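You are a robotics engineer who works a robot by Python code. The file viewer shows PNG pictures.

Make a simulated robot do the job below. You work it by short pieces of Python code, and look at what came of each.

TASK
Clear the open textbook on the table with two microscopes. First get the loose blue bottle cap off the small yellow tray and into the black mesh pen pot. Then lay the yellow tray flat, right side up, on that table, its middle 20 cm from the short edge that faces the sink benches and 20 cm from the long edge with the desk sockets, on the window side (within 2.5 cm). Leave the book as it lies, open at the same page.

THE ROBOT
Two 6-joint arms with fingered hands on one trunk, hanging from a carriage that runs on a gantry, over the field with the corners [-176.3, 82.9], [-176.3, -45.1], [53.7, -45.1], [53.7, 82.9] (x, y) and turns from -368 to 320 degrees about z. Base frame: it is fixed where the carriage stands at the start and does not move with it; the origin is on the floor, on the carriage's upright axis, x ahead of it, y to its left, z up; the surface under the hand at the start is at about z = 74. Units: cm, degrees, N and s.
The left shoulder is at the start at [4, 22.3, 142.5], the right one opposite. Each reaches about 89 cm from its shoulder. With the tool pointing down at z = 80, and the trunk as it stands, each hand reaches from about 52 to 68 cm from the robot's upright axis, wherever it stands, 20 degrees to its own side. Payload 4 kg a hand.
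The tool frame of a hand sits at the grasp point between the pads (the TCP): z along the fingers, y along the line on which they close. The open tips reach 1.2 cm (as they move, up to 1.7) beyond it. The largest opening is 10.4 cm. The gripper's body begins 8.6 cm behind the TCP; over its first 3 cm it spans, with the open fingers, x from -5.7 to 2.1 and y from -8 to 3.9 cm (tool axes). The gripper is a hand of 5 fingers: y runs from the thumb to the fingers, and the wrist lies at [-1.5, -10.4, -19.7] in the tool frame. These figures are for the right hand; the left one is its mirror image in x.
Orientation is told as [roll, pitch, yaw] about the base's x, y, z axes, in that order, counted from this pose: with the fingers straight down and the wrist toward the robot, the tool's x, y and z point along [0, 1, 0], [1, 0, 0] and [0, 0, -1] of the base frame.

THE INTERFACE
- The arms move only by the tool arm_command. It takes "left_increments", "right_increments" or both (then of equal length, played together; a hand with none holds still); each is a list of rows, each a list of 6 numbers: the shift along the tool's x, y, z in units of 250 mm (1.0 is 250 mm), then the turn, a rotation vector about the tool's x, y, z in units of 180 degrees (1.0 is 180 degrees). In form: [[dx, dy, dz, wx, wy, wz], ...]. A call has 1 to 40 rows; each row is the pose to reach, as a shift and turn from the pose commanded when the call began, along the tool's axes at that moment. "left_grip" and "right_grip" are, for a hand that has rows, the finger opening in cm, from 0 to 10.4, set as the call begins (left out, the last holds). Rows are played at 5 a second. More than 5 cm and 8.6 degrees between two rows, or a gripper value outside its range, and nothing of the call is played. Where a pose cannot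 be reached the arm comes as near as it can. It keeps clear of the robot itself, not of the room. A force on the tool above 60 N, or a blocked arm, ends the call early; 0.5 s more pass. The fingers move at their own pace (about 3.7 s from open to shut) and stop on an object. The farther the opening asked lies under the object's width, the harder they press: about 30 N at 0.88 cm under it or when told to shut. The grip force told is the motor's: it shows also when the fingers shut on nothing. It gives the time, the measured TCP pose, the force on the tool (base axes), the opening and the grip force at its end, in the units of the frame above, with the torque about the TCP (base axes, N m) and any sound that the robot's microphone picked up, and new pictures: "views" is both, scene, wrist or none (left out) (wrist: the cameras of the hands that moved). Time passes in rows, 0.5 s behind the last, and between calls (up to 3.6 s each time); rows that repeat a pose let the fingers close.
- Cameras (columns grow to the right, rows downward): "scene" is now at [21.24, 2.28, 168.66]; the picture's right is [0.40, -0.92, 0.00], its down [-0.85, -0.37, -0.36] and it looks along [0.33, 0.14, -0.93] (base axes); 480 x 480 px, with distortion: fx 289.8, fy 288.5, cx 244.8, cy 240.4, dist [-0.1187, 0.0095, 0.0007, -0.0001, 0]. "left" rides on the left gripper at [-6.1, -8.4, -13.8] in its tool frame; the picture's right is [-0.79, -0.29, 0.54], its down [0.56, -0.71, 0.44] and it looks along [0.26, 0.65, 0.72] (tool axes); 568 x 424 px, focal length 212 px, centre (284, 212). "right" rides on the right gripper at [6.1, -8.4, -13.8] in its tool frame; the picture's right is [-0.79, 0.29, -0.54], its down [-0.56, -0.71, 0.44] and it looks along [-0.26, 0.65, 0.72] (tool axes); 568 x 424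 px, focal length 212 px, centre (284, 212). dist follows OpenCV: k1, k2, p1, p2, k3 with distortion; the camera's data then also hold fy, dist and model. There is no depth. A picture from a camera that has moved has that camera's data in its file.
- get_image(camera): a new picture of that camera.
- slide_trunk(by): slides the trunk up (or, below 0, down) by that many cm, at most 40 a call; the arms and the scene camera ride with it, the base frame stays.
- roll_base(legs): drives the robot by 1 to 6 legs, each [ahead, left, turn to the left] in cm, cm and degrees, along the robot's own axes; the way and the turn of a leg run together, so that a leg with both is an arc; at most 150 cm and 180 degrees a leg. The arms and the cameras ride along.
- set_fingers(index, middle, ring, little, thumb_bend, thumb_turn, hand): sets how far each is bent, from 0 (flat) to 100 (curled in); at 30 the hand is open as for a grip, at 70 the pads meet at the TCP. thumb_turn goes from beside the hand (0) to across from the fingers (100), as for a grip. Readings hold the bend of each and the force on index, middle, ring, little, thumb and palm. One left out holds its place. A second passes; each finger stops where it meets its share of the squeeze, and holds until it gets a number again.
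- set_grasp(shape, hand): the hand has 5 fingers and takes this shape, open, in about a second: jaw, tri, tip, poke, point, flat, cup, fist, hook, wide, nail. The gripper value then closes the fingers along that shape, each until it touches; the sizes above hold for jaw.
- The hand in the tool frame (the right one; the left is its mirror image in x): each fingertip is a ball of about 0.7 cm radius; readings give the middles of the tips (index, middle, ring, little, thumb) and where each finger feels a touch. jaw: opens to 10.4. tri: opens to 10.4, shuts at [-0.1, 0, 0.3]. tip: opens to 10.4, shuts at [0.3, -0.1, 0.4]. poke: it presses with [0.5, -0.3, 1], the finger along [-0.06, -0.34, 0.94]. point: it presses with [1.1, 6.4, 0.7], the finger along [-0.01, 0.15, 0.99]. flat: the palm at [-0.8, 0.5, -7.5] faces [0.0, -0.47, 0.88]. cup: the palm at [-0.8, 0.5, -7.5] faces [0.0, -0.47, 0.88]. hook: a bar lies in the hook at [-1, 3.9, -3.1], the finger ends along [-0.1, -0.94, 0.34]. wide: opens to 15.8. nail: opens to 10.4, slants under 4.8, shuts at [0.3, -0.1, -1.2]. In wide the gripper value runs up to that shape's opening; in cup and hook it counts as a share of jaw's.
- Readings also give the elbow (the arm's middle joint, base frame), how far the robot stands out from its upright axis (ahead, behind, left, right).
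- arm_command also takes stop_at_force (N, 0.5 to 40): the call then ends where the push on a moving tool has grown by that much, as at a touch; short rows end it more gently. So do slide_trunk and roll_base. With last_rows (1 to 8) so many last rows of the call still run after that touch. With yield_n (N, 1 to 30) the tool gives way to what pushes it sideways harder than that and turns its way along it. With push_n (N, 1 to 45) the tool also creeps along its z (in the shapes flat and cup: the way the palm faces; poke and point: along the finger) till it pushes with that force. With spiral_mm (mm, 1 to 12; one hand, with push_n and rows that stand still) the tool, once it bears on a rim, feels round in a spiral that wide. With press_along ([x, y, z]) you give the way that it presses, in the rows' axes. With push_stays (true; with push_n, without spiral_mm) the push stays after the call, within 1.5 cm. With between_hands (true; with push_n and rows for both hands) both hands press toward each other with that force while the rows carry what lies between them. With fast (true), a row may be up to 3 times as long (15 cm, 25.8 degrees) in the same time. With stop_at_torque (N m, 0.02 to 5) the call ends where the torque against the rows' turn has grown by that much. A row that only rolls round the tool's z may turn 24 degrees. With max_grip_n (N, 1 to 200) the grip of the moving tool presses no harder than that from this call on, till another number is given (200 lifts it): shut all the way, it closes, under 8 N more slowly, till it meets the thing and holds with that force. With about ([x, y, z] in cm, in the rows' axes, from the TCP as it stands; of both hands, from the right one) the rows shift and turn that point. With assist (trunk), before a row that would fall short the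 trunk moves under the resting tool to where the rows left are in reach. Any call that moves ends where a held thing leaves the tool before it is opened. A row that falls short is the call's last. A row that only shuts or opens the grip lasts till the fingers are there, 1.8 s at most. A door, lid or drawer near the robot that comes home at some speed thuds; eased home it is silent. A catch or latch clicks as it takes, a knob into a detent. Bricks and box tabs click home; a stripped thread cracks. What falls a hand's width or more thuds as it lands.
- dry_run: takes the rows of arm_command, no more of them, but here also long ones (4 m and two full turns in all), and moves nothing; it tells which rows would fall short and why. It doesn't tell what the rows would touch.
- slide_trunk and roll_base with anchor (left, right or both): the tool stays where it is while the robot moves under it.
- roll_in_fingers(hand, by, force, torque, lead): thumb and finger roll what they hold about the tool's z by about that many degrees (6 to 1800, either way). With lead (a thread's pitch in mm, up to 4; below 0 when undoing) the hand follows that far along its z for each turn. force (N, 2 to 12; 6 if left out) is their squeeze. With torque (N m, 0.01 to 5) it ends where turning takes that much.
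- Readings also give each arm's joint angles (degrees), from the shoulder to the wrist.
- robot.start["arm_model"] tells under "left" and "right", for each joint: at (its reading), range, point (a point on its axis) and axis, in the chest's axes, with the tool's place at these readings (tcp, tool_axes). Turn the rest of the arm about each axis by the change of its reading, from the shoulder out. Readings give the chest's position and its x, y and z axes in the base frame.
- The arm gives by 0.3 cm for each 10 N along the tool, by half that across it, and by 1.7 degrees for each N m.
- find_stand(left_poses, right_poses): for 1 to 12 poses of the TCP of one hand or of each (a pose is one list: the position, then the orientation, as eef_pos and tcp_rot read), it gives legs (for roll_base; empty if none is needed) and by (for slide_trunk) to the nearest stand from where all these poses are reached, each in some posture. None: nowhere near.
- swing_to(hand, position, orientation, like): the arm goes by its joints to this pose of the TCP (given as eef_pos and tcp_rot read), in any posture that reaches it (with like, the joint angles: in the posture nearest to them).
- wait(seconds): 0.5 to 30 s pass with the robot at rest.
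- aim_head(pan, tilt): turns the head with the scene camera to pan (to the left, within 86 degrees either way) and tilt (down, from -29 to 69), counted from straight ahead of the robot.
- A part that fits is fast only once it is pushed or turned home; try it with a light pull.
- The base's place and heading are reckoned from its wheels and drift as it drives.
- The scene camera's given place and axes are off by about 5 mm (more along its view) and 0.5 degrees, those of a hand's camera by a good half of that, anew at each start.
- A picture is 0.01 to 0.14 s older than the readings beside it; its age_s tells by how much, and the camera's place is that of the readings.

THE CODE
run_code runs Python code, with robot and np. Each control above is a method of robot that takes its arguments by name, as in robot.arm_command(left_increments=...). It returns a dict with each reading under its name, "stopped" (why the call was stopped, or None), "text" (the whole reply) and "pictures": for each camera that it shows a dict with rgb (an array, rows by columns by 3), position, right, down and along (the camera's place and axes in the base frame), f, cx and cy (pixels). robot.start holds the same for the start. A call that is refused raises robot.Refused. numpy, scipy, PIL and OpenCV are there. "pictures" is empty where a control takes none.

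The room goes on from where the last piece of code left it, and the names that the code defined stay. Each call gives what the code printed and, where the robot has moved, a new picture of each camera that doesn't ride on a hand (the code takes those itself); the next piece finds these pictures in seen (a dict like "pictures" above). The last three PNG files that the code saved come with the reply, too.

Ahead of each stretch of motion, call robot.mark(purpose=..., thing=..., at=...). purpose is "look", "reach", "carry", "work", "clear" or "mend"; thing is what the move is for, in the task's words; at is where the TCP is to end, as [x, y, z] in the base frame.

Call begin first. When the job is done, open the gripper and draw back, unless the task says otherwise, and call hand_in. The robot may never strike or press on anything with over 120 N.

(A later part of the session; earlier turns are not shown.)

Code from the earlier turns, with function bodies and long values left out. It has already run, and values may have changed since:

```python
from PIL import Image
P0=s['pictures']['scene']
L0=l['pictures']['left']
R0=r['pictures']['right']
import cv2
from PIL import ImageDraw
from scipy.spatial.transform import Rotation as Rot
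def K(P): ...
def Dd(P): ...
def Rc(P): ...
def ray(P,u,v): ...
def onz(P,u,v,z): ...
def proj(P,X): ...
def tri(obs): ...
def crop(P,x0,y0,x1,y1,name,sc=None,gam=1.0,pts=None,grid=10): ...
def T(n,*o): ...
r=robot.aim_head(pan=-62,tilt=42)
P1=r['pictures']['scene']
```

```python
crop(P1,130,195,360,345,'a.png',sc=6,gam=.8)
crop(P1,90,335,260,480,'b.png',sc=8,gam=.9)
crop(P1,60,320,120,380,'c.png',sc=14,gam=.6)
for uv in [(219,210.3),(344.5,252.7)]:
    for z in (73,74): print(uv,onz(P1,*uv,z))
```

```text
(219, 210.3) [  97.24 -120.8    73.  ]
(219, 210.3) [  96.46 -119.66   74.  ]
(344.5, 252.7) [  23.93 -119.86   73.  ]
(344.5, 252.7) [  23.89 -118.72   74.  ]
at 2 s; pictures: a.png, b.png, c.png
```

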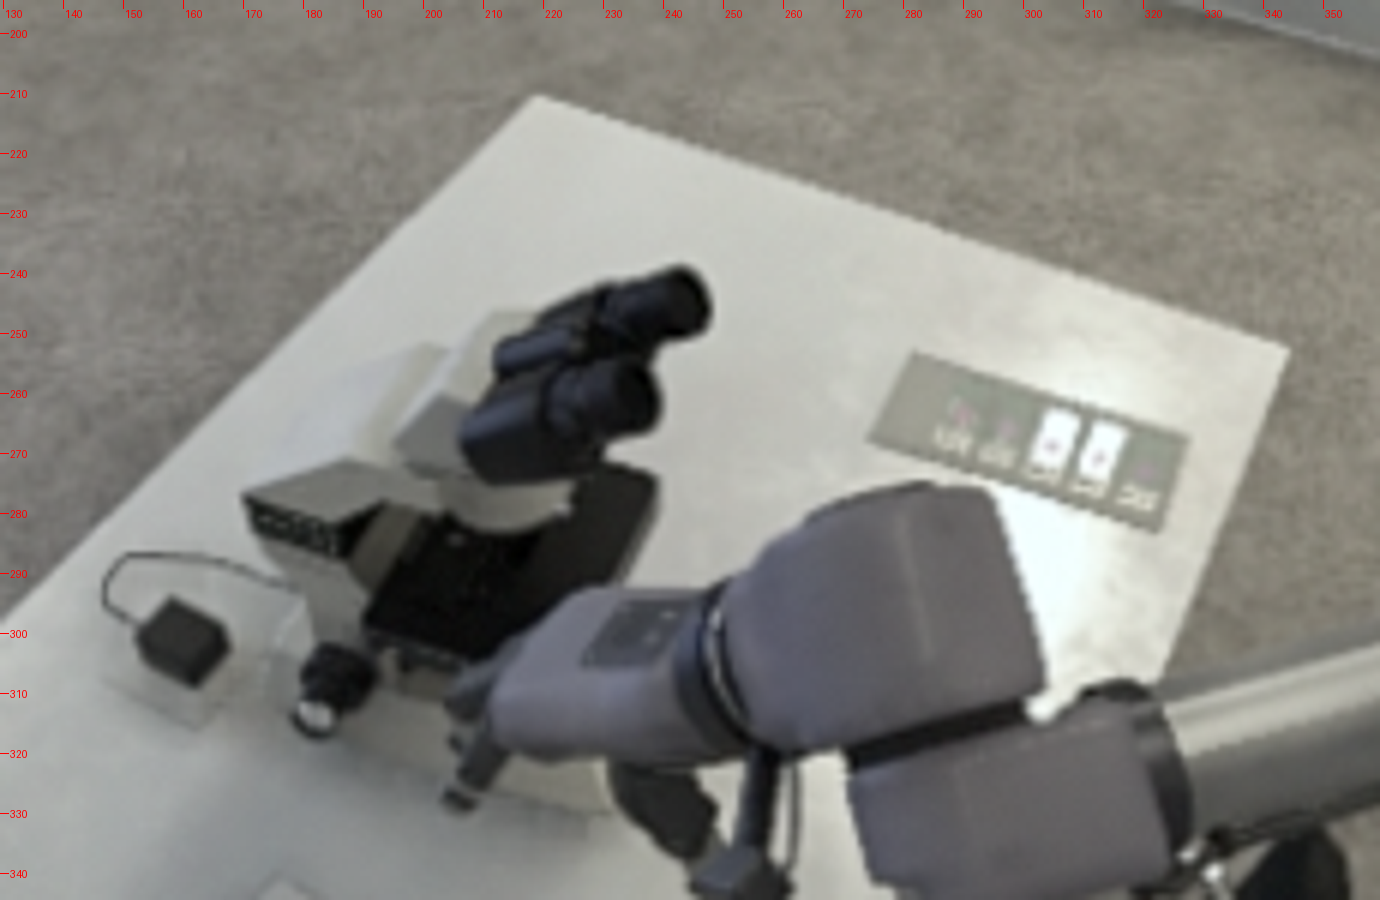

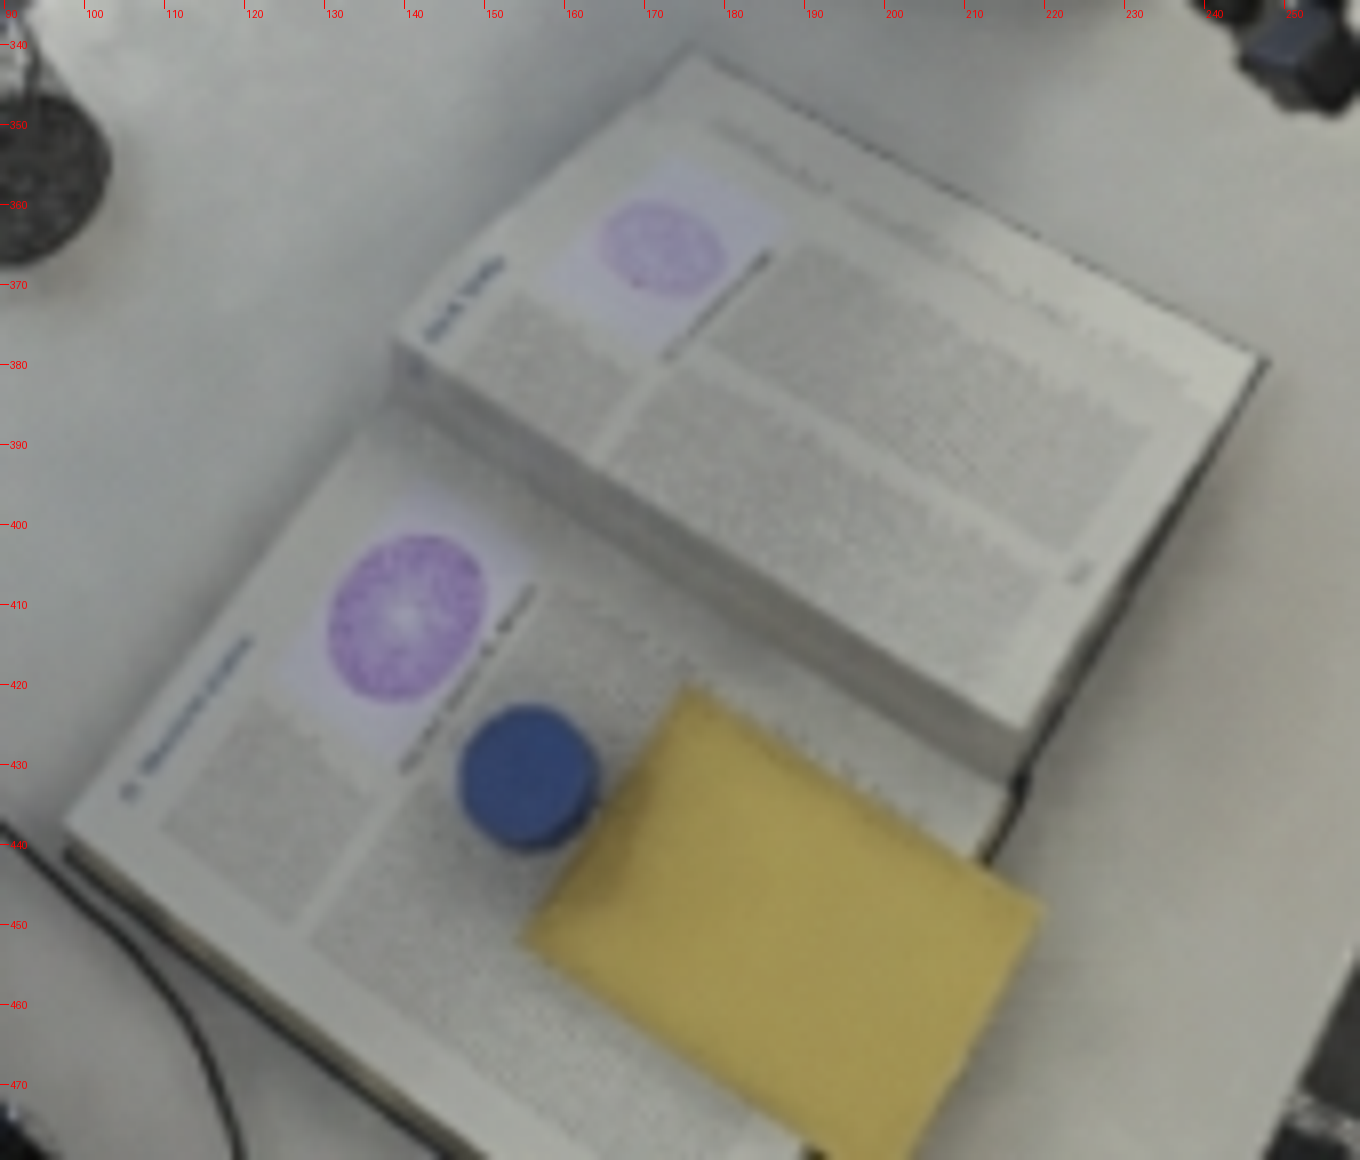

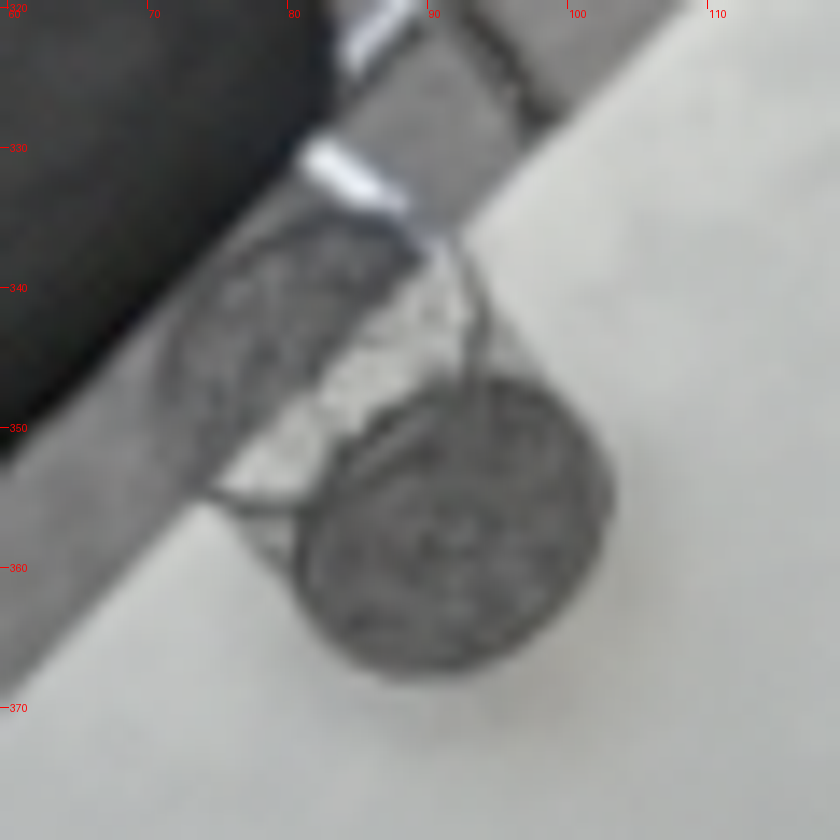

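```python
T('cap top',(P0,328.2,279.4),(R0,120,189.3),(P1,155,431.3))
T('tray FL',(P0,310.5,282.4),(R0,85.6,190),(P1,154,452))
T('tray FR',(P0,341.3,295),(R0,139,219.7),(P1,175.5,419.5))
T('tray NR',(P0,325.8,342.3),(R0,64,296),(P1,220.2,448))
T('purple',(P0,340.5,261.5),(R0,158,177),(P1,140.2,411.7))
T('purple2',(P0,388.7,280),(R0,223,215.5),(P1,172.3,365.6))
T('pot bottom',(P0,373,202.3),(R0,230.2,138.6),(P1,92,357.3))
T('pot bottom',(P0,373,202.3),(R0,230.2,138.6),(P1,92,357.3),(L0,563,38))
T('pot top',(P0,382.5,190),(R0,241.5,117.3),(P1,82.5,345.3))
T('book NR',(P0,392.5,358.5),(R0,202,333),(P1,247,379))
T('book FL',(P0,310.7,232),(R0,126,130),(P1,97.5,437.5))
T('book gutter near',(P0,345.3,335.8),(R0,108.5,283.5),(P1,217,425.5))
T('book gutter far',(P0,371,250.7),(R0,207,174),(P1,139,376.5))
T('table FL',(P0,188.7,121),(L0,268.7,222.5))
T('plug1',(P0,267.6,176),(L0,415.5,165),(R0,85.5,46),(P1,13,468.5))
T('slide holder',(R0,376.3,356.7),(P1,273.5,268))
T('knob2',(P0,443,274.5),(P1,182,314),(R0,291,226))
print(onz(P0,294,328.5,75))
for z in (100,105,110,115):
    print(z,onz(P1,245,244,z),onz(P1,236,261,z),onz(P0,208,230,z),onz(P0,234.5,245,z))
```

```text
cap top [ 52.59 -13.9   77.16] [array([ 0.5, -1.1]), array([ 1.3, -0.9]), array([1.7, 1.7])]
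tray FL [50.03 -9.22 74.83] [array([ 0.7, -0.9]), array([ 1.8, -1.2]), array([1.7, 2.1])]
tray FR [ 49.94 -19.96  75.2 ] [array([ 0.6, -1.1]), array([ 1.3, -1.1]), array([1.7, 1.6])]
tray NR [ 33.78 -19.97  75.27] [array([ 0.7, -1.3]), array([ 1.4, -2.6]), array([2.6, 1.4])]
purple [ 61.03 -16.23  74.99] [array([ 0.3, -1.2]), array([ 1.2, -0.7]), array([1.7, 1.5])]
purple2 [ 61.21 -33.53  75.69] [array([ 0.5, -1.6]), array([ 0.7, -0.4]), array([1.7, 1.4])]
pot bottom [ 90.33 -21.66  72.66] [array([ 0.1, -1.3]), array([ 0.8, -0.2]), array([1.5, 1.3])]
pot bottom [ 90.38 -21.66  72.8 ] [array([ 0.3, -1.6]), array([ 1. , -0.6]), array([1.3, 1.1]), array([0.8, 1.4])]
pot top [ 90.09 -21.58  82.17] [array([ 0.7, -1.4]), array([0.2, 0. ]), array([1.1, 1.3])]
book NR [ 37.25 -42.81  72.81] [array([ 0.8, -0.7]), array([ 0.5, -2.3]), array([1.8, 1.1])]
book FL [67.69 -3.23 74.24] [array([ 0.4, -1.1]), array([ 0.9, -0.4]), array([1.5, 1.4])]
book gutter near [ 37.33 -24.2   78.54] [array([ 0.7, -0.9]), array([ 1.5, -2.3]), array([2. , 1.5])]
book gutter far [ 67.75 -24.38  77.8 ] [array([ 0.3, -1.1]), array([ 0.8, -0.3]), array([1.3, 1.2])]
table FL [93.96 59.59 76.38] [array([0.2, 0.7]), array([-0.9, -0.4])]
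plug1 [82.4  18.99 75.44] [array([ 1.2, -0.1]), array([-2. ,  0.7]), array([ 0.8, -2.4]), array([2.5, 1.8])]
slide holder [ 49.99 -92.8   74.44] [array([ 0.1, -2.2]), array([1.2, 0.4])]
knob2 [ 71.12 -52.28  75.54] [array([ 0.9, -1.5]), array([1.1, 1.1]), array([-0.,  0.])]
[33.47 -9.24 75.  ]
100 [ 56.66 -76.54 100.  ] [ 55.33 -67.43 100.  ] [ 44.56  22.83 100.  ] [ 43.52  14.84 100.  ]
105 [ 54.12 -71.76 105.  ] [ 52.88 -63.28 105.  ] [ 42.86  21.33 105.  ] [ 41.89  13.92 105.  ]
110 [ 51.58 -66.98 110.  ] [ 50.43 -59.13 110.  ] [ 41.16  19.84 110.  ] [ 40.27  13.01 110.  ]
115 [ 49.04 -62.2  115.  ] [ 47.98 -54.98 115.  ] [ 39.47  18.34 115.  ] [ 38.65  12.1  115.  ]
at 2 s; pictures: none, as the robot has not moved
```

```python
from scipy.optimize import least_squares
AM=robot.start['arm_model']
RT0=np.array([[0,1,0],[1,0,0],[0,0,-1.]]).T
def Rtool(rpy): return Rot.from_euler('xyz',rpy,degrees=True).as_matrix()@RT0
def rpy_of(R): return Rot.from_matrix(R@RT0.T).as_euler('xyz',degrees=True)
def fk(h,q):
    m=AM[h];R=np.eye(3);t=np.zeros(3);pts=[]
    for i in range(7):
        p=np.array(m['point'][i]);a=np.array(m['axis'][i],float)
        pts.append(R@p+t)
        if np.linalg.norm(a)<.5: continue
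        Ri=Rot.from_rotvec(a/np.linalg.norm(a)*np.radians(q[i]-m['at'][i])).as_matrix()
        t=t+R@(p-Ri@p);R=R@Ri
    return R@np.array(m['tcp'])+t,R@np.array(m['tool_axes']).T,np.array(pts)
def chestT(st): # st=(x,y,heading,z)
    return Rot.from_euler('z',st[2],degrees=True).as_matrix(),np.array([st[0],st[1],st[3]])
IDX=[0,1,3,4,5,6]
def ik(h,pos,R,st,q0):
    C,c=chestT(st);p=C.T@(np.array(pos)-c);Rl=C.T@R
    rg=np.array(AM[h]['range'])[IDX]
    def f(x):
        q=np.zeros(7);q[IDX]=x;a,B,_=fk(h,q)
        return np.r_[a-p,30*Rot.from_matrix(B@Rl.T).as_rotvec()]
    x0=np.clip(np.array(q0,float)[IDX],rg[:,0]+.1,rg[:,1]-.1)
    s=least_squares(f,x0,bounds=(rg[:,0],rg[:,1]),max_nfev=60)
    q=np.zeros(7);q[IDX]=s.x
    pts=fk(h,q)[2]@C.T+c
    return q,np.linalg.norm(s.fun),pts
qR=robot.start['right_joint angles'];qL=robot.start['left_joint angles']
np.set_printoptions(precision=1,suppress=True,linewidth=200)
for st in [(0,0,0,142.5),(15,0,0,137),(22,0,0,137),(25,0,0,142.5),(20,15,0,137)]:
    print(st)
    for n,p,o in [('cap0',(52.4,-13.9,76.5),(0,0,0)),('cap45',(52.4,-13.9,76.5),(0,0,45)),('cap90',(52.4,-13.9,76.5),(0,0,90)),('pot0',(90,-21.6,84),(0,0,0)),('pot30',(90,-21.6,84),(0,0,30)),('tray90',(41,-14.6,76),(0,0,90)),('tray-90',(41,-14.6,76),(0,0,-90))]:
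        q,e,pts=ik('right',p,Rtool(o),st,qR);print('  ',n,q,round(e,2),'elb',pts[3],'wr',pts[5])
for st in [(20,-45,0,132),(25,-45,0,135),(30,-45,0,137),(35,-45,0,142),(25,-45,15,137),(25,-45,-15,132)]:
    print(st)
    for yaw in (0,-45,-90):
        q,e,pts=ik('right',(76,-99.5,74.5),Rtool((0,0,yaw)),st,qR);print('  ',yaw,q,round(e,2),'elb',pts[3],'wr',pts[5])
for poses in ([[76,-99.5,74.5,0,0,0]],[[76,-99.5,74.5,0,0,90]],[[90,-21.6,84,0,0,0]],[[90,-21.6,84,0,0,0],[52.4,-13.9,76.5,0,0,45],[41,-14.6,76,0,0,90]],[[90,-21.6,84,0,0,0],[52.4,-13.9,76.5,0,0,45],[41,-14.6,76,0,0,90],[76,-99.5,74.5,0,0,0]]):
    print(robot.find_stand(right_poses=poses))
```

```text
(0, 0, 0, 142.5)
   cap0 [ 12.1 -13.5   0.   52.9 -25.2 -29.7  16.4] 0.0 elb [ 14.  -14.3 110.4] wr [ 42.  -15.4  96.2]
   cap45 [ 19.1  -5.5   0.   54.2  26.6 -48.8 -57.8] 0.0 elb [ 18.  -19.  111.1] wr [ 46.1 -22.4  96.2]
   cap90 [  42.2   -2.6    0.    17.3   39.4  -63.  -107.7] 1.45 elb [ 29.3 -20.8 119.1] wr [ 52.5 -24.2  97.2]
   pot0 [ 55.4  -4.4   0.    8.5 -13.8 -18.1  14.3] 18.09 elb [ 34.  -19.6 125.5] wr [ 61.3 -23.3 110.4]
   pot30 [ 56.4  -1.7   0.   14.3  25.2 -27.6 -44.9] 19.07 elb [ 34.3 -21.3 126. ] wr [ 61.7 -26.  110.4]
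   tray90 [ 11.7  -2.5   0.   65.1  35.3 -78.8 -97.2] 0.0 elb [ 13.9 -20.8 109.5] wr [ 42.5 -25.   95.7]
   tray-90 [ 11.7 -21.9   0.   41.4 -62.  -74.4 125.1] 0.0 elb [ 13.4  -9.5 111.9] wr [39.5 -4.2 95.7]
(15, 0, 0, 137)
   cap0 [-17.  -22.3   0.   95.2 -20.  -40.9  -3. ] 0.0 elb [ 12.6  -9.2 105.7] wr [ 42.  -15.4  96.2]
   cap45 [-10.9  -9.6   0.   99.5  19.6 -64.1 -53.8] 0.0 elb [ 15.5 -16.5 103.1] wr [ 46.1 -22.4  96.2]
   cap90 [  1.6  -4.4   0.   88.8  32.5 -90.3 -89.7] 0.0 elb [ 23.  -19.6 102.8] wr [ 53.9 -24.3  96.2]
   pot0 [ 55.5  -4.7   0.    8.8 -10.5 -25.7  10.9] 3.1 elb [ 49.  -19.5 120.1] wr [ 76.3 -23.1 104.8]
   pot30 [ 56.6  -0.5   0.   14.8  26.2 -37.7 -45.2] 4.51 elb [ 49.4 -22.  120.6] wr [ 76.8 -27.4 105.2]
   tray90 [-16.9  -4.4   0.  105.5  32.7 -89.5 -91.8] 0.0 elb [ 11.9 -19.6 103.3] wr [ 42.5 -25.   95.7]
   tray-90 [-16.1 -23.    0.   78.6 -61.  -72.  108.8] 6.53 elb [ 13.1  -8.9 105.7] wr [ 41.4 -10.2  92.8]
(22, 0, 0, 137)
   cap0 [-27.7 -23.    0.  103.  -14.3 -37.7  -9.4] 1.05 elb [ 13.9  -8.9 107.6] wr [ 42.1 -16.6  95.8]
   cap45 [-22.1 -11.1   0.  108.3  20.1 -62.9 -57. ] 0.0 elb [ 16.1 -15.7 104.6] wr [ 46.1 -22.4  96.2]
   cap90 [-10.   -5.3   0.  100.5  31.7 -91.  -90.5] 0.0 elb [ 23.1 -19.1 102.7] wr [ 53.9 -24.3  96.2]
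   pot0 [ 37.5  -5.3   0.   42.5  -7.7 -43.2   5.7] 0.0 elb [ 49.2 -19.2 111.7] wr [ 79.6 -23.1 103.7]
   pot30 [ 44.5   0.1   0.   35.3  23.5 -49.2 -40.6] 0.0 elb [ 52.3 -22.4 114.6] wr [ 81.7 -28.1 103.7]
   tray90 [-28.   -5.1   0.  112.8  32.5 -87.  -94.8] 0.0 elb [ 12.6 -19.3 105.3] wr [ 42.5 -25.   95.7]
   tray-90 [-28.1 -23.    0.   85.1 -62.5 -64.5 110.9] 7.84 elb [ 13.8  -8.9 107.6] wr [ 40.5 -11.5  91.9]
(25, 0, 0, 142.5)
   cap0 [-29.3 -21.2   0.   92.1 -19.7 -25.7  -1.7] 0.0 elb [ 16.   -9.8 113. ] wr [ 42.  -15.4  96.2]
   cap45 [-24.   -9.2   0.   99.5  24.5 -53.  -61.6] 0.0 elb [ 18.  -16.8 110.2] wr [ 46.1 -22.4  96.2]
   cap90 [-12.2  -4.6   0.   92.1  32.8 -82.1 -96.2] 0.0 elb [ 24.7 -19.5 108.3] wr [ 53.9 -24.3  96.2]
   pot0 [ 33.9  -5.1   0.   37.8  -8.9 -35.    7. ] 0.0 elb [ 50.6 -19.2 115.7] wr [ 79.6 -23.1 103.7]
   pot30 [ 41.8   0.2   0.   30.2  27.  -42.1 -45.5] 0.0 elb [ 54.2 -22.4 118.9] wr [ 81.7 -28.1 103.7]
   tray90 [ -29.2   -4.1    0.   102.8   34.3  -77.5 -100.8] 0.0 elb [ 14.9 -19.9 111.1] wr [ 42.5 -25.   95.7]
   tray-90 [-29.4 -23.    0.   73.  -71.6 -58.7 126.1] 4.89 elb [ 16.1  -8.9 113.4] wr [39.3 -8.2 92.8]
(20, 15, 0, 137)
   cap0 [-25.4   3.6   0.  105.    2.5 -42.6   1.4] 0.0 elb [ 12.   -9.5 104.7] wr [ 42.  -15.4  96.2]
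   cap45 [-20.2  18.7   0.  104.6  45.3 -57.  -50. ] 0.0 elb [ 15.6 -18.4 105.4] wr [ 46.1 -22.4  96.2]
   cap90 [ -6.6  19.9   0.   93.7  56.8 -86.8 -90.9] 0.0 elb [ 23.3 -19.  104.5] wr [ 53.9 -24.3  96.2]
   pot0 [ 54.    8.5   0.   13.3  15.6 -31.  -15.9] 0.56 elb [ 53.3 -12.4 119.5] wr [ 79.  -22.9 103.9]
   pot30 [ 54.6  13.    0.   17.4  40.5 -46.3 -59.9] 2.97 elb [ 53.1 -15.  120. ] wr [ 78.7 -26.8 104.8]
   tray90 [-26.7  26.8   0.  107.1  62.1 -76.4 -90.7] 0.0 elb [ 12.9 -22.8 108.2] wr [ 42.5 -25.   95.7]
   tray-90 [-28.7 -13.8   0.   97.1 -52.4 -71.7 102.1] 0.0 elb [ 10.6   0.9 106.3] wr [39.5 -4.2 95.7]
(20, -45, 0, 132)
   0 [ 30.9  28.1   0.   38.3  45.6 -41.  -34.3] 0.0 elb [ 42.2 -83.5 107.5] wr [  65.6 -101.    94.2]
   -45 [ 26.8  19.9   0.   41.5  -8.2 -40.6  45.3] 0.0 elb [ 41.3 -79.  104.5] wr [ 67.6 -93.2  94.2]
   -90 [ 47.6  14.7   0.    4.2 -35.2 -50.2 101.9] 0.96 elb [ 50.6 -76.  111.8] wr [ 73.5 -88.8  94.7]
(25, -45, 0, 135)
   0 [ 19.2  29.8   0.   48.7  48.5 -39.2 -31.3] 0.0 elb [ 41.7 -84.4 107.8] wr [  65.6 -101.    94.2]
   -45 [ 16.8  21.    0.   49.6  -7.2 -39.7  48.2] 0.0 elb [ 41.2 -79.6 105.1] wr [ 67.6 -93.2  94.2]
   -90 [ 33.8  15.2   0.   22.9 -29.5 -55.8  98.4] 0.0 elb [ 50.  -76.3 109.1] wr [ 74.5 -89.1  94.2]
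(30, -45, 0, 137)
   0 [  8.7  31.7   0.   57.3  51.1 -36.5 -28.5] 0.0 elb [ 41.4 -85.4 108.5] wr [  65.6 -101.    94.2]
   -45 [  7.4  22.3   0.   57.2  -6.7 -38.7  51.5] 0.0 elb [ 41.1 -80.3 105.8] wr [ 67.6 -93.2  94.2]
   -90 [ 20.9  16.2   0.   39.9 -25.1 -60.3  96.9] 0.0 elb [ 48.6 -76.9 107.2] wr [ 74.5 -89.1  94.2]
(35, -45, 0, 142)
   0 [  5.5  31.    0.   51.4  60.8 -30.2 -39.7] 0.0 elb [ 44.8 -85.  112.9] wr [  65.6 -101.    94.2]
   -45 [  3.3  21.4   0.   50.6 -11.6 -28.7  57.7] 0.0 elb [ 43.8 -79.8 110.2] wr [ 67.6 -93.2  94.2]
   -90 [ 16.   16.    0.   35.8 -27.4 -52.8 102.7] 0.0 elb [ 51.  -76.8 111. ] wr [ 74.5 -89.1  94.2]
(25, -45, 15, 137)
   0 [ -4.   43.2   0.   55.7  65.3 -26.4 -22. ] 0.0 elb [ 41.9 -87.9 111.8] wr [  65.6 -101.    94.2]
   -45 [ -3.5  33.9   0.   56.9   0.2 -36.4  67.2] 0.0 elb [ 40.8 -83.7 108.3] wr [ 67.6 -93.2  94.2]
   -90 [ 12.7  28.1   0.   41.9 -10.6 -61.6 102.6] 0.0 elb [ 48.1 -78.7 108.1] wr [ 74.5 -89.1  94.2]
(25, -45, -15, 132)
   0 [ 41.   14.8   0.   30.3  37.  -41.9 -42.8] 0.0 elb [ 44.1 -82.3 108.9] wr [  65.6 -101.    94.2]
   -45 [ 33.9   7.    0.   35.7 -17.4 -37.7  38.6] 0.0 elb [ 42.8 -77.2 105.3] wr [ 67.6 -93.2  94.2]
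   -90 [ 50.3   2.7   0.    2.4 -45.9 -49.3 102.7] 1.51 elb [ 50.1 -76.5 112.3] wr [ 73.  -88.6  94.9]
{'stopped': None, 'text': 'legs: [[37.5, -44.83, 0.0]]\nby: -20.0', 'legs': [[37.5, -44.83, 0.0]], 'by': -20.0, 'pictures': {}}
{'stopped': None, 'text': 'legs: [[37.5, -44.83, 0.0]]\nby: -40.0', 'legs': [[37.5, -44.83, 0.0]], 'by': -40.0, 'pictures': {}}
{'stopped': None, 'text': 'legs: [[30.0, 0.0, 0.0]]\nby: -10.0', 'legs': [[30.0, 0.0, 0.0]], 'by': -10.0, 'pictures': {}}
{'stopped': None, 'text': 'legs: [[30.0, 0.0, 0.0]]\nby: -10.0', 'legs': [[30.0, 0.0, 0.0]], 'by': -10.0, 'pictures': {}}
{'stopped': None, 'text': 'legs: None\nby: None', 'legs': None, 'by': None, 'pictures': {}}
at 2 s; pictures: scene
```

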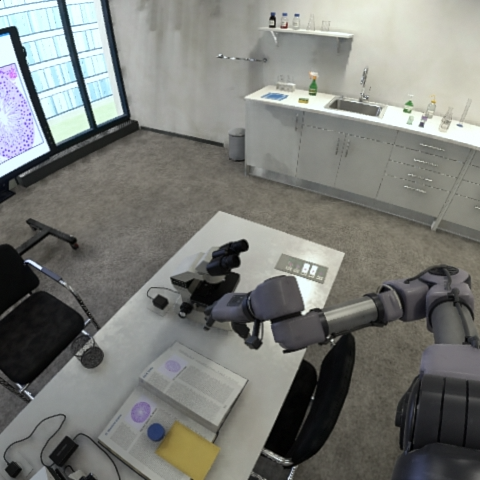

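```python
from scipy.interpolate import CubicSpline, PchipInterpolator
from scipy.spatial.transform import Slerp
np.set_printoptions(precision=2,suppress=True,linewidth=200)
S=dict(robot.start); S.update({k:v for k,v in r.items()})
def upd(r,show=True):
    global S
    S.update(r)
    if show:
        for k in ('stopped','time','right_eef_pos','right_tcp_rot','right_force','right_wrist_torque','right_width','right_finger_force','right_finger forces','right_fingertips','right_joint angles','right_elbow','robot x, y, heading','chest position'):
            if k in r: print(k,r[k])
        for k in r:
            if k not in robot.start: print('*',k,r[k])
    return r
def cur(h='right'): return np.array(S[h+'_eef_pos'],float),Rtool(S[h+'_tcp_rot'])
def rows_from(poses,h='right',base=None):
    p0,R0_=base if base is not None else cur(h)
    return [list(np.r_[R0_.T@(p-p0)/25,Rot.from_matrix(R0_.T@R).as_rotvec()/np.pi]) for p,R in poses]
def path(wps,h='right',step=3.5,ang=7.,nmin=3,base=None,n=None):
    p0,R0_=base if base is not None else cur(h)
    Ps=np.array([p0]+[w[0] for w in wps],float);Es=np.array([rpy_of(R0_)]+[w[1] for w in wps],float)
    d=np.maximum(np.linalg.norm(np.diff(Ps,axis=0),axis=1)/step,np.linalg.norm(np.diff(Es,axis=0),axis=1)/ang)+1e-6
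    s=np.r_[0,np.cumsum(d)]
    f=PchipInterpolator(s,np.c_[Ps,Es]);ss=np.linspace(0,s[-1],400);V=f(ss)
    dd=np.maximum(np.linalg.norm(np.diff(V[:,:3],axis=0),axis=1)/step,np.linalg.norm(np.diff(V[:,3:],axis=0),axis=1)/ang)+1e-9
    c=np.r_[0,np.cumsum(dd)]
    if n is None: n=max(nmin,int(np.ceil(c[-1]+2.5)))
    k=np.arange(n)+.5;v=np.minimum(1,np.minimum(k,n-k)/2.5);u=np.cumsum(v)/v.sum()
    V=f(np.interp(u*c[-1],c,ss))
    return [(x[:3],Rtool(x[3:])) for x in V]
def stand(): 
    a=np.array(S['chest axes']);c=S['chest position'];return (c[0],c[1],np.degrees(np.arctan2(a[0][1],a[0][0])),c[2])
# chest front seen in first picture
for z in (135,142,150): print(onz(P0,100,415,z),onz(P0,150,437,z),onz(P0,180,453,z))
# pot rim size, cap size
for uv in [(227.3,112),(255.6,123),(235,105.3),(247,129.6)]: print('rim',onz(R0,*uv,82.4))
for uv in [(105,189),(135.3,191),(119,178.6),(121,199.5)]: print('cap',onz(R0,*uv,77.15))
# chair backs
print(onz(P0,93,371,85),onz(P0,222,441,85),onz(P0,318,412,85),onz(P0,462,476,85),onz(P1,350,334,85))
ps=path([((51.5,-15,90),(0,0,88)),((52.4,-13.9,76.5),(0,0,90))])
print(len(ps),robot.dry_run(right_increments=rows_from(ps))['text'])
```

```text
[  8.39  13.72 135.  ] [  8.96   7.75 135.  ] [  8.94   4.2  135.  ]
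[ 11.06  11.34 142.  ] [ 11.52   6.61 142.  ] [ 11.5   3.8 142. ]
[ 14.12   8.62 150.  ] [ 14.43   5.31 150.  ] [ 14.42   3.34 150.  ]
rim [ 87.34 -17.82  82.4 ]
rim [ 92.08 -25.75  82.4 ]
rim [ 92.51 -17.81  82.4 ]
rim [ 86.56 -25.13  82.4 ]
cap [ 50.78 -12.14  77.15]
cap [ 53.66 -15.97  77.15]
cap [ 54.14 -12.18  77.15]
cap [ 50.58 -15.44  77.15]
[-1.62 38.32 85.  ] [-2.06 -1.51 85.  ] [ 14.23 -21.76  85.  ] [ 11.2 -67.   85. ] [ 11.91 -67.83  85.  ]
21 right hand would fall short: row 20, 21 (row 20: the arm is stretched; short by 1.8 cm and 0.0 degrees; the last pose is in reach with the trunk moved by -10.0 cm; with assist the robot looks for a place from which the rows are in reach)
right fingertips at the last pose, as now bent (base frame): [[51.3, -8.0, 76.1], [53.4, -7.9, 76.0], [55.5, -7.9, 76.4], [57.9, -8.3, 78.2], [52.4, -19.7, 76.2]]
at 2 s; pictures: scene
```

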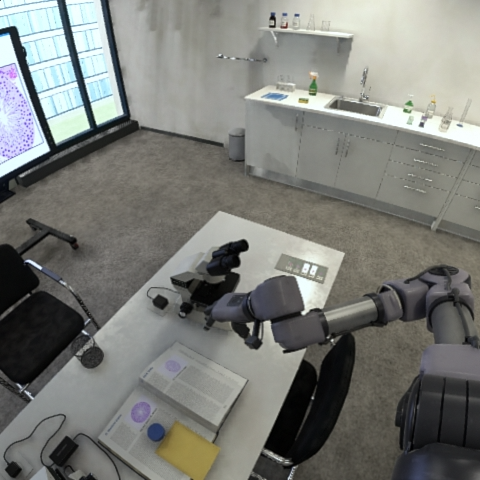

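```python
robot.mark(purpose='reach',thing='blue bottle cap',at=[52.4,-13.9,76.4])
r=upd(robot.aim_head(pan=-20,tilt=64),False);P2=r['pictures']['scene']
r=upd(robot.slide_trunk(by=-6),False)
P3=robot.get_image(camera='scene')['pictures']['scene']
R1=robot.get_image(camera='right')['pictures']['right']
L1=robot.get_image(camera='left')['pictures']['left']
r=upd(robot.set_grasp(shape='tri',hand='right'),False)
ps=path([((52.2,-14.3,86),(0,0,90))])
d=robot.dry_run(right_increments=rows_from(ps));print(d['text'])
r=upd(robot.arm_command(right_increments=rows_from(ps),right_grip=7.2,views='both'))
R2=r['pictures']['right'];P4=r['pictures']['scene']
crop(R2,0,0,568,424,'a.png',sc=2,grid=40,gam=.8)
crop(P3,0,0,480,480,'b.png',sc=3,grid=40,gam=.8)
```

```text
every row is in reach
right fingertips at the last pose, as now bent (base frame): [[51.2, -8.5, 85.7], [53.3, -8.4, 85.6], [54.9, -15.0, 91.3], [56.5, -15.4, 91.7], [52.3, -20.2, 85.8]]
stopped None
time 9.3
right_eef_pos [52.3, -14.42, 86.01]
right_tcp_rot [0.3, 0.3, 89.9]
right_force [-0.1, -0.1, 0.0]
right_wrist_torque [-0.02, 0.01, 0.0]
right_width 7.44
right_finger_force 0.1
right_finger forces [0.0, 0.0, 0.0, 0.1, 0.0, 0.0]
right_fingertips [[0.87, 4.3, 0.42], [-1.01, 4.32, 0.38], [-2.63, -0.74, -5.5], [-4.23, -1.02, -6.14], [0.05, -4.43, 0.24]]
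right_joint angles [26.8, -3.2, 0.0, 73.0, 34.3, -97.4, -83.2]
right_elbow [22.36, -20.52, 107.1]
robot x, y, heading [0.06, 0.36, -0.1]
chest position [0.09, 0.07, 136.46]
* right joints allow a turn about the tool's z of [50.0, -60.0]
at 9 s; pictures: scene, a.png, b.png
```

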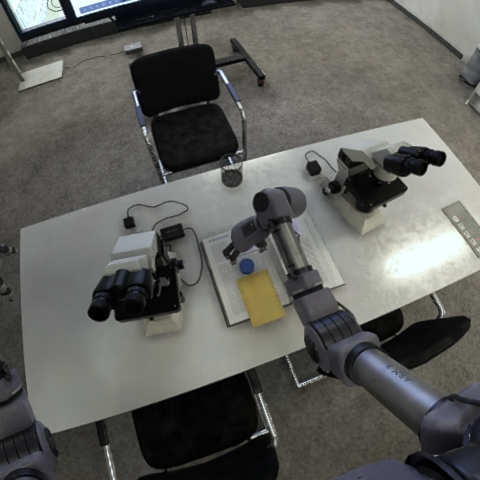

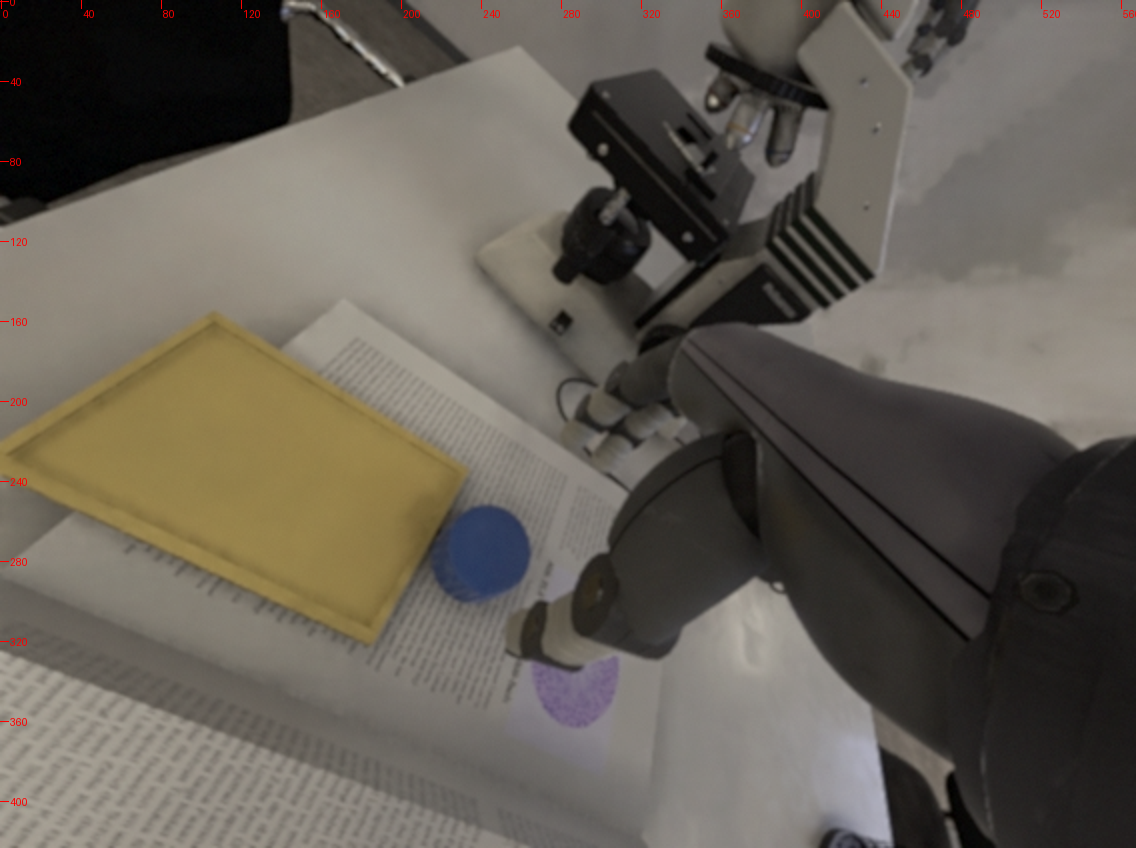

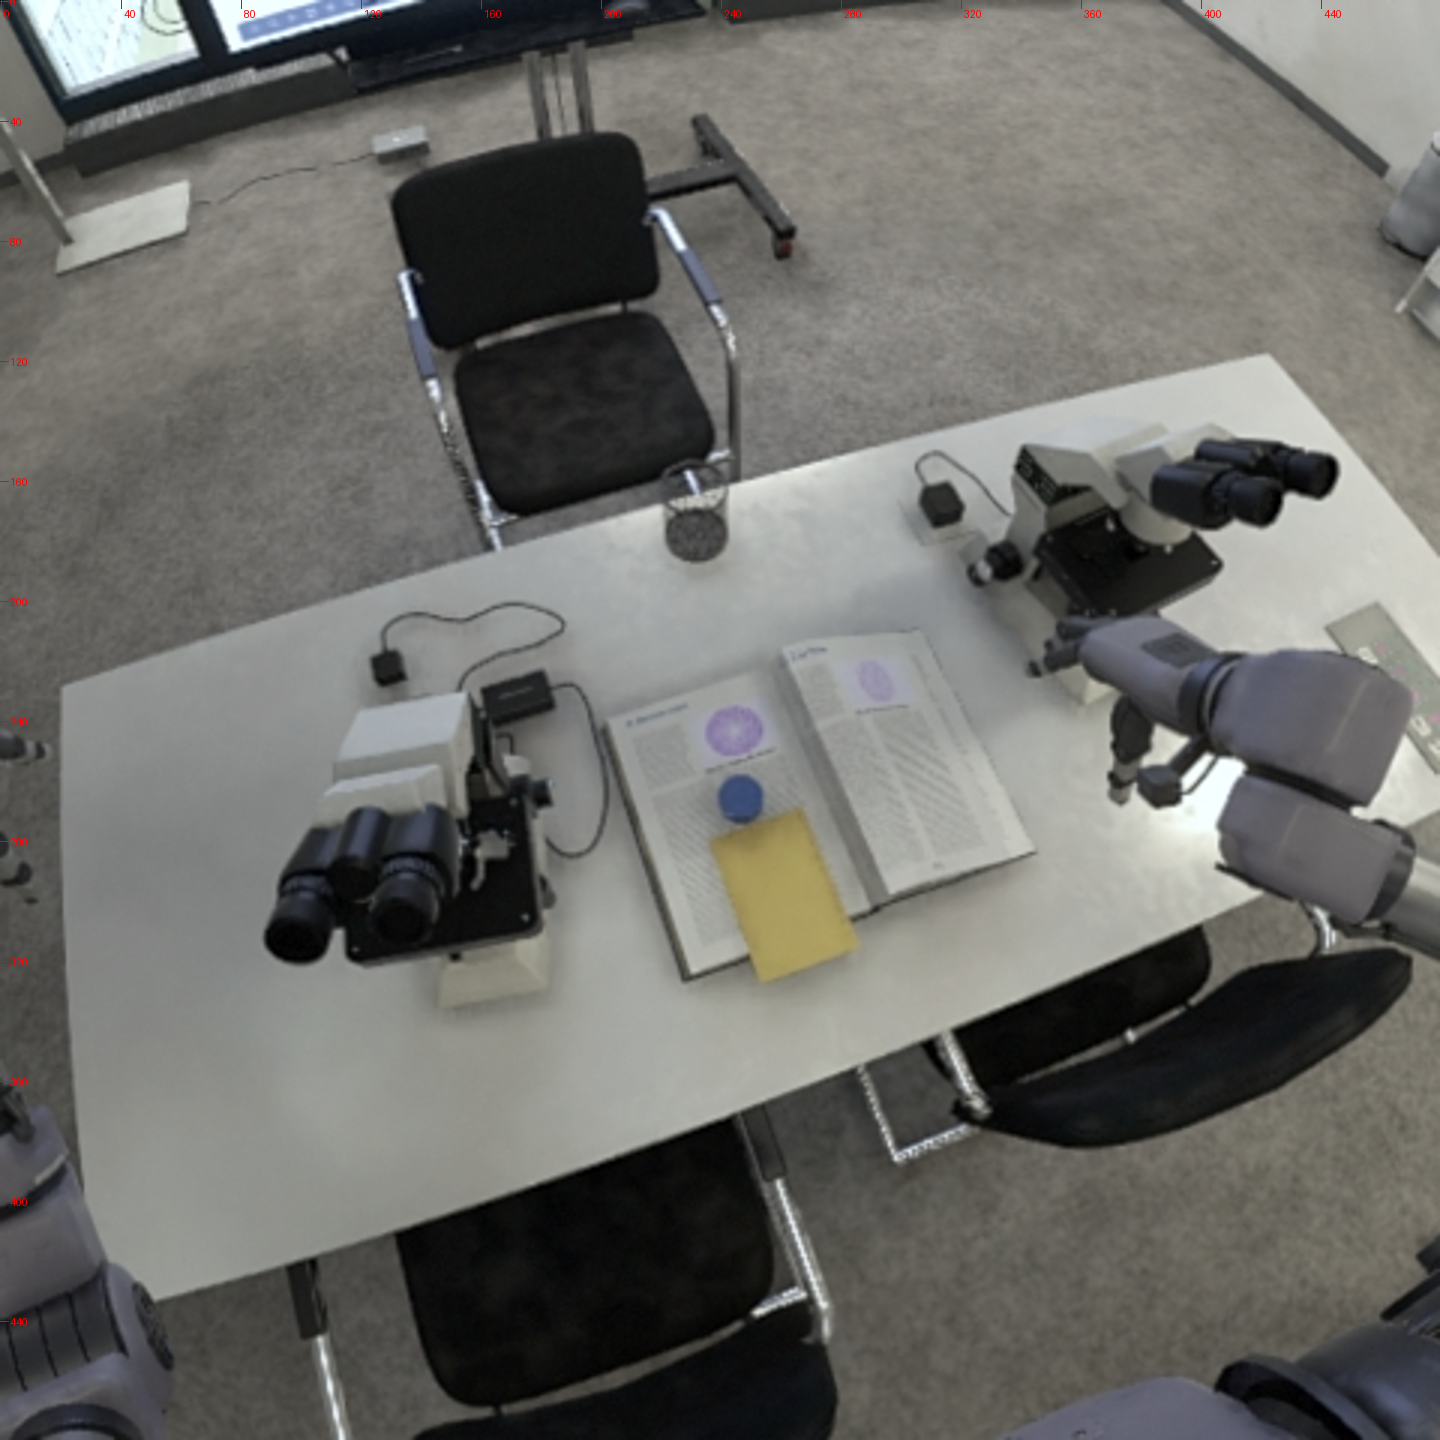

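```python
def avg(cam,n=6):
    ps=[robot.get_image(camera=cam)['pictures'][cam] for i in range(n)]
    P=dict(ps[-1]);P['rgb']=np.mean([p['rgb'] for p in ps],axis=0).round().astype(np.uint8);return P
R2=avg('right');P4=avg('scene')
print({k:v for k,v in R2.items() if k!='rgb'})
crop(R2,160,215,290,335,'a.png',sc=9,gam=.7)
crop(R2,0,140,200,330,'b.png',sc=6,gam=.8)
crop(R1,0,110,230,330,'c.png',sc=6,gam=.8)
```

```text
{'position': array([ 46.18, -22.59,  99.71]), 'right': array([0.79, 0.29, 0.54]), 'down': array([ 0.56, -0.71, -0.44]), 'along': array([ 0.26,  0.64, -0.72]), 'f': 212.1, 'cx': 284.0, 'cy': 212.0, 'age_s': 0.018}
at 9 s; pictures: a.png, b.png, c.png
```

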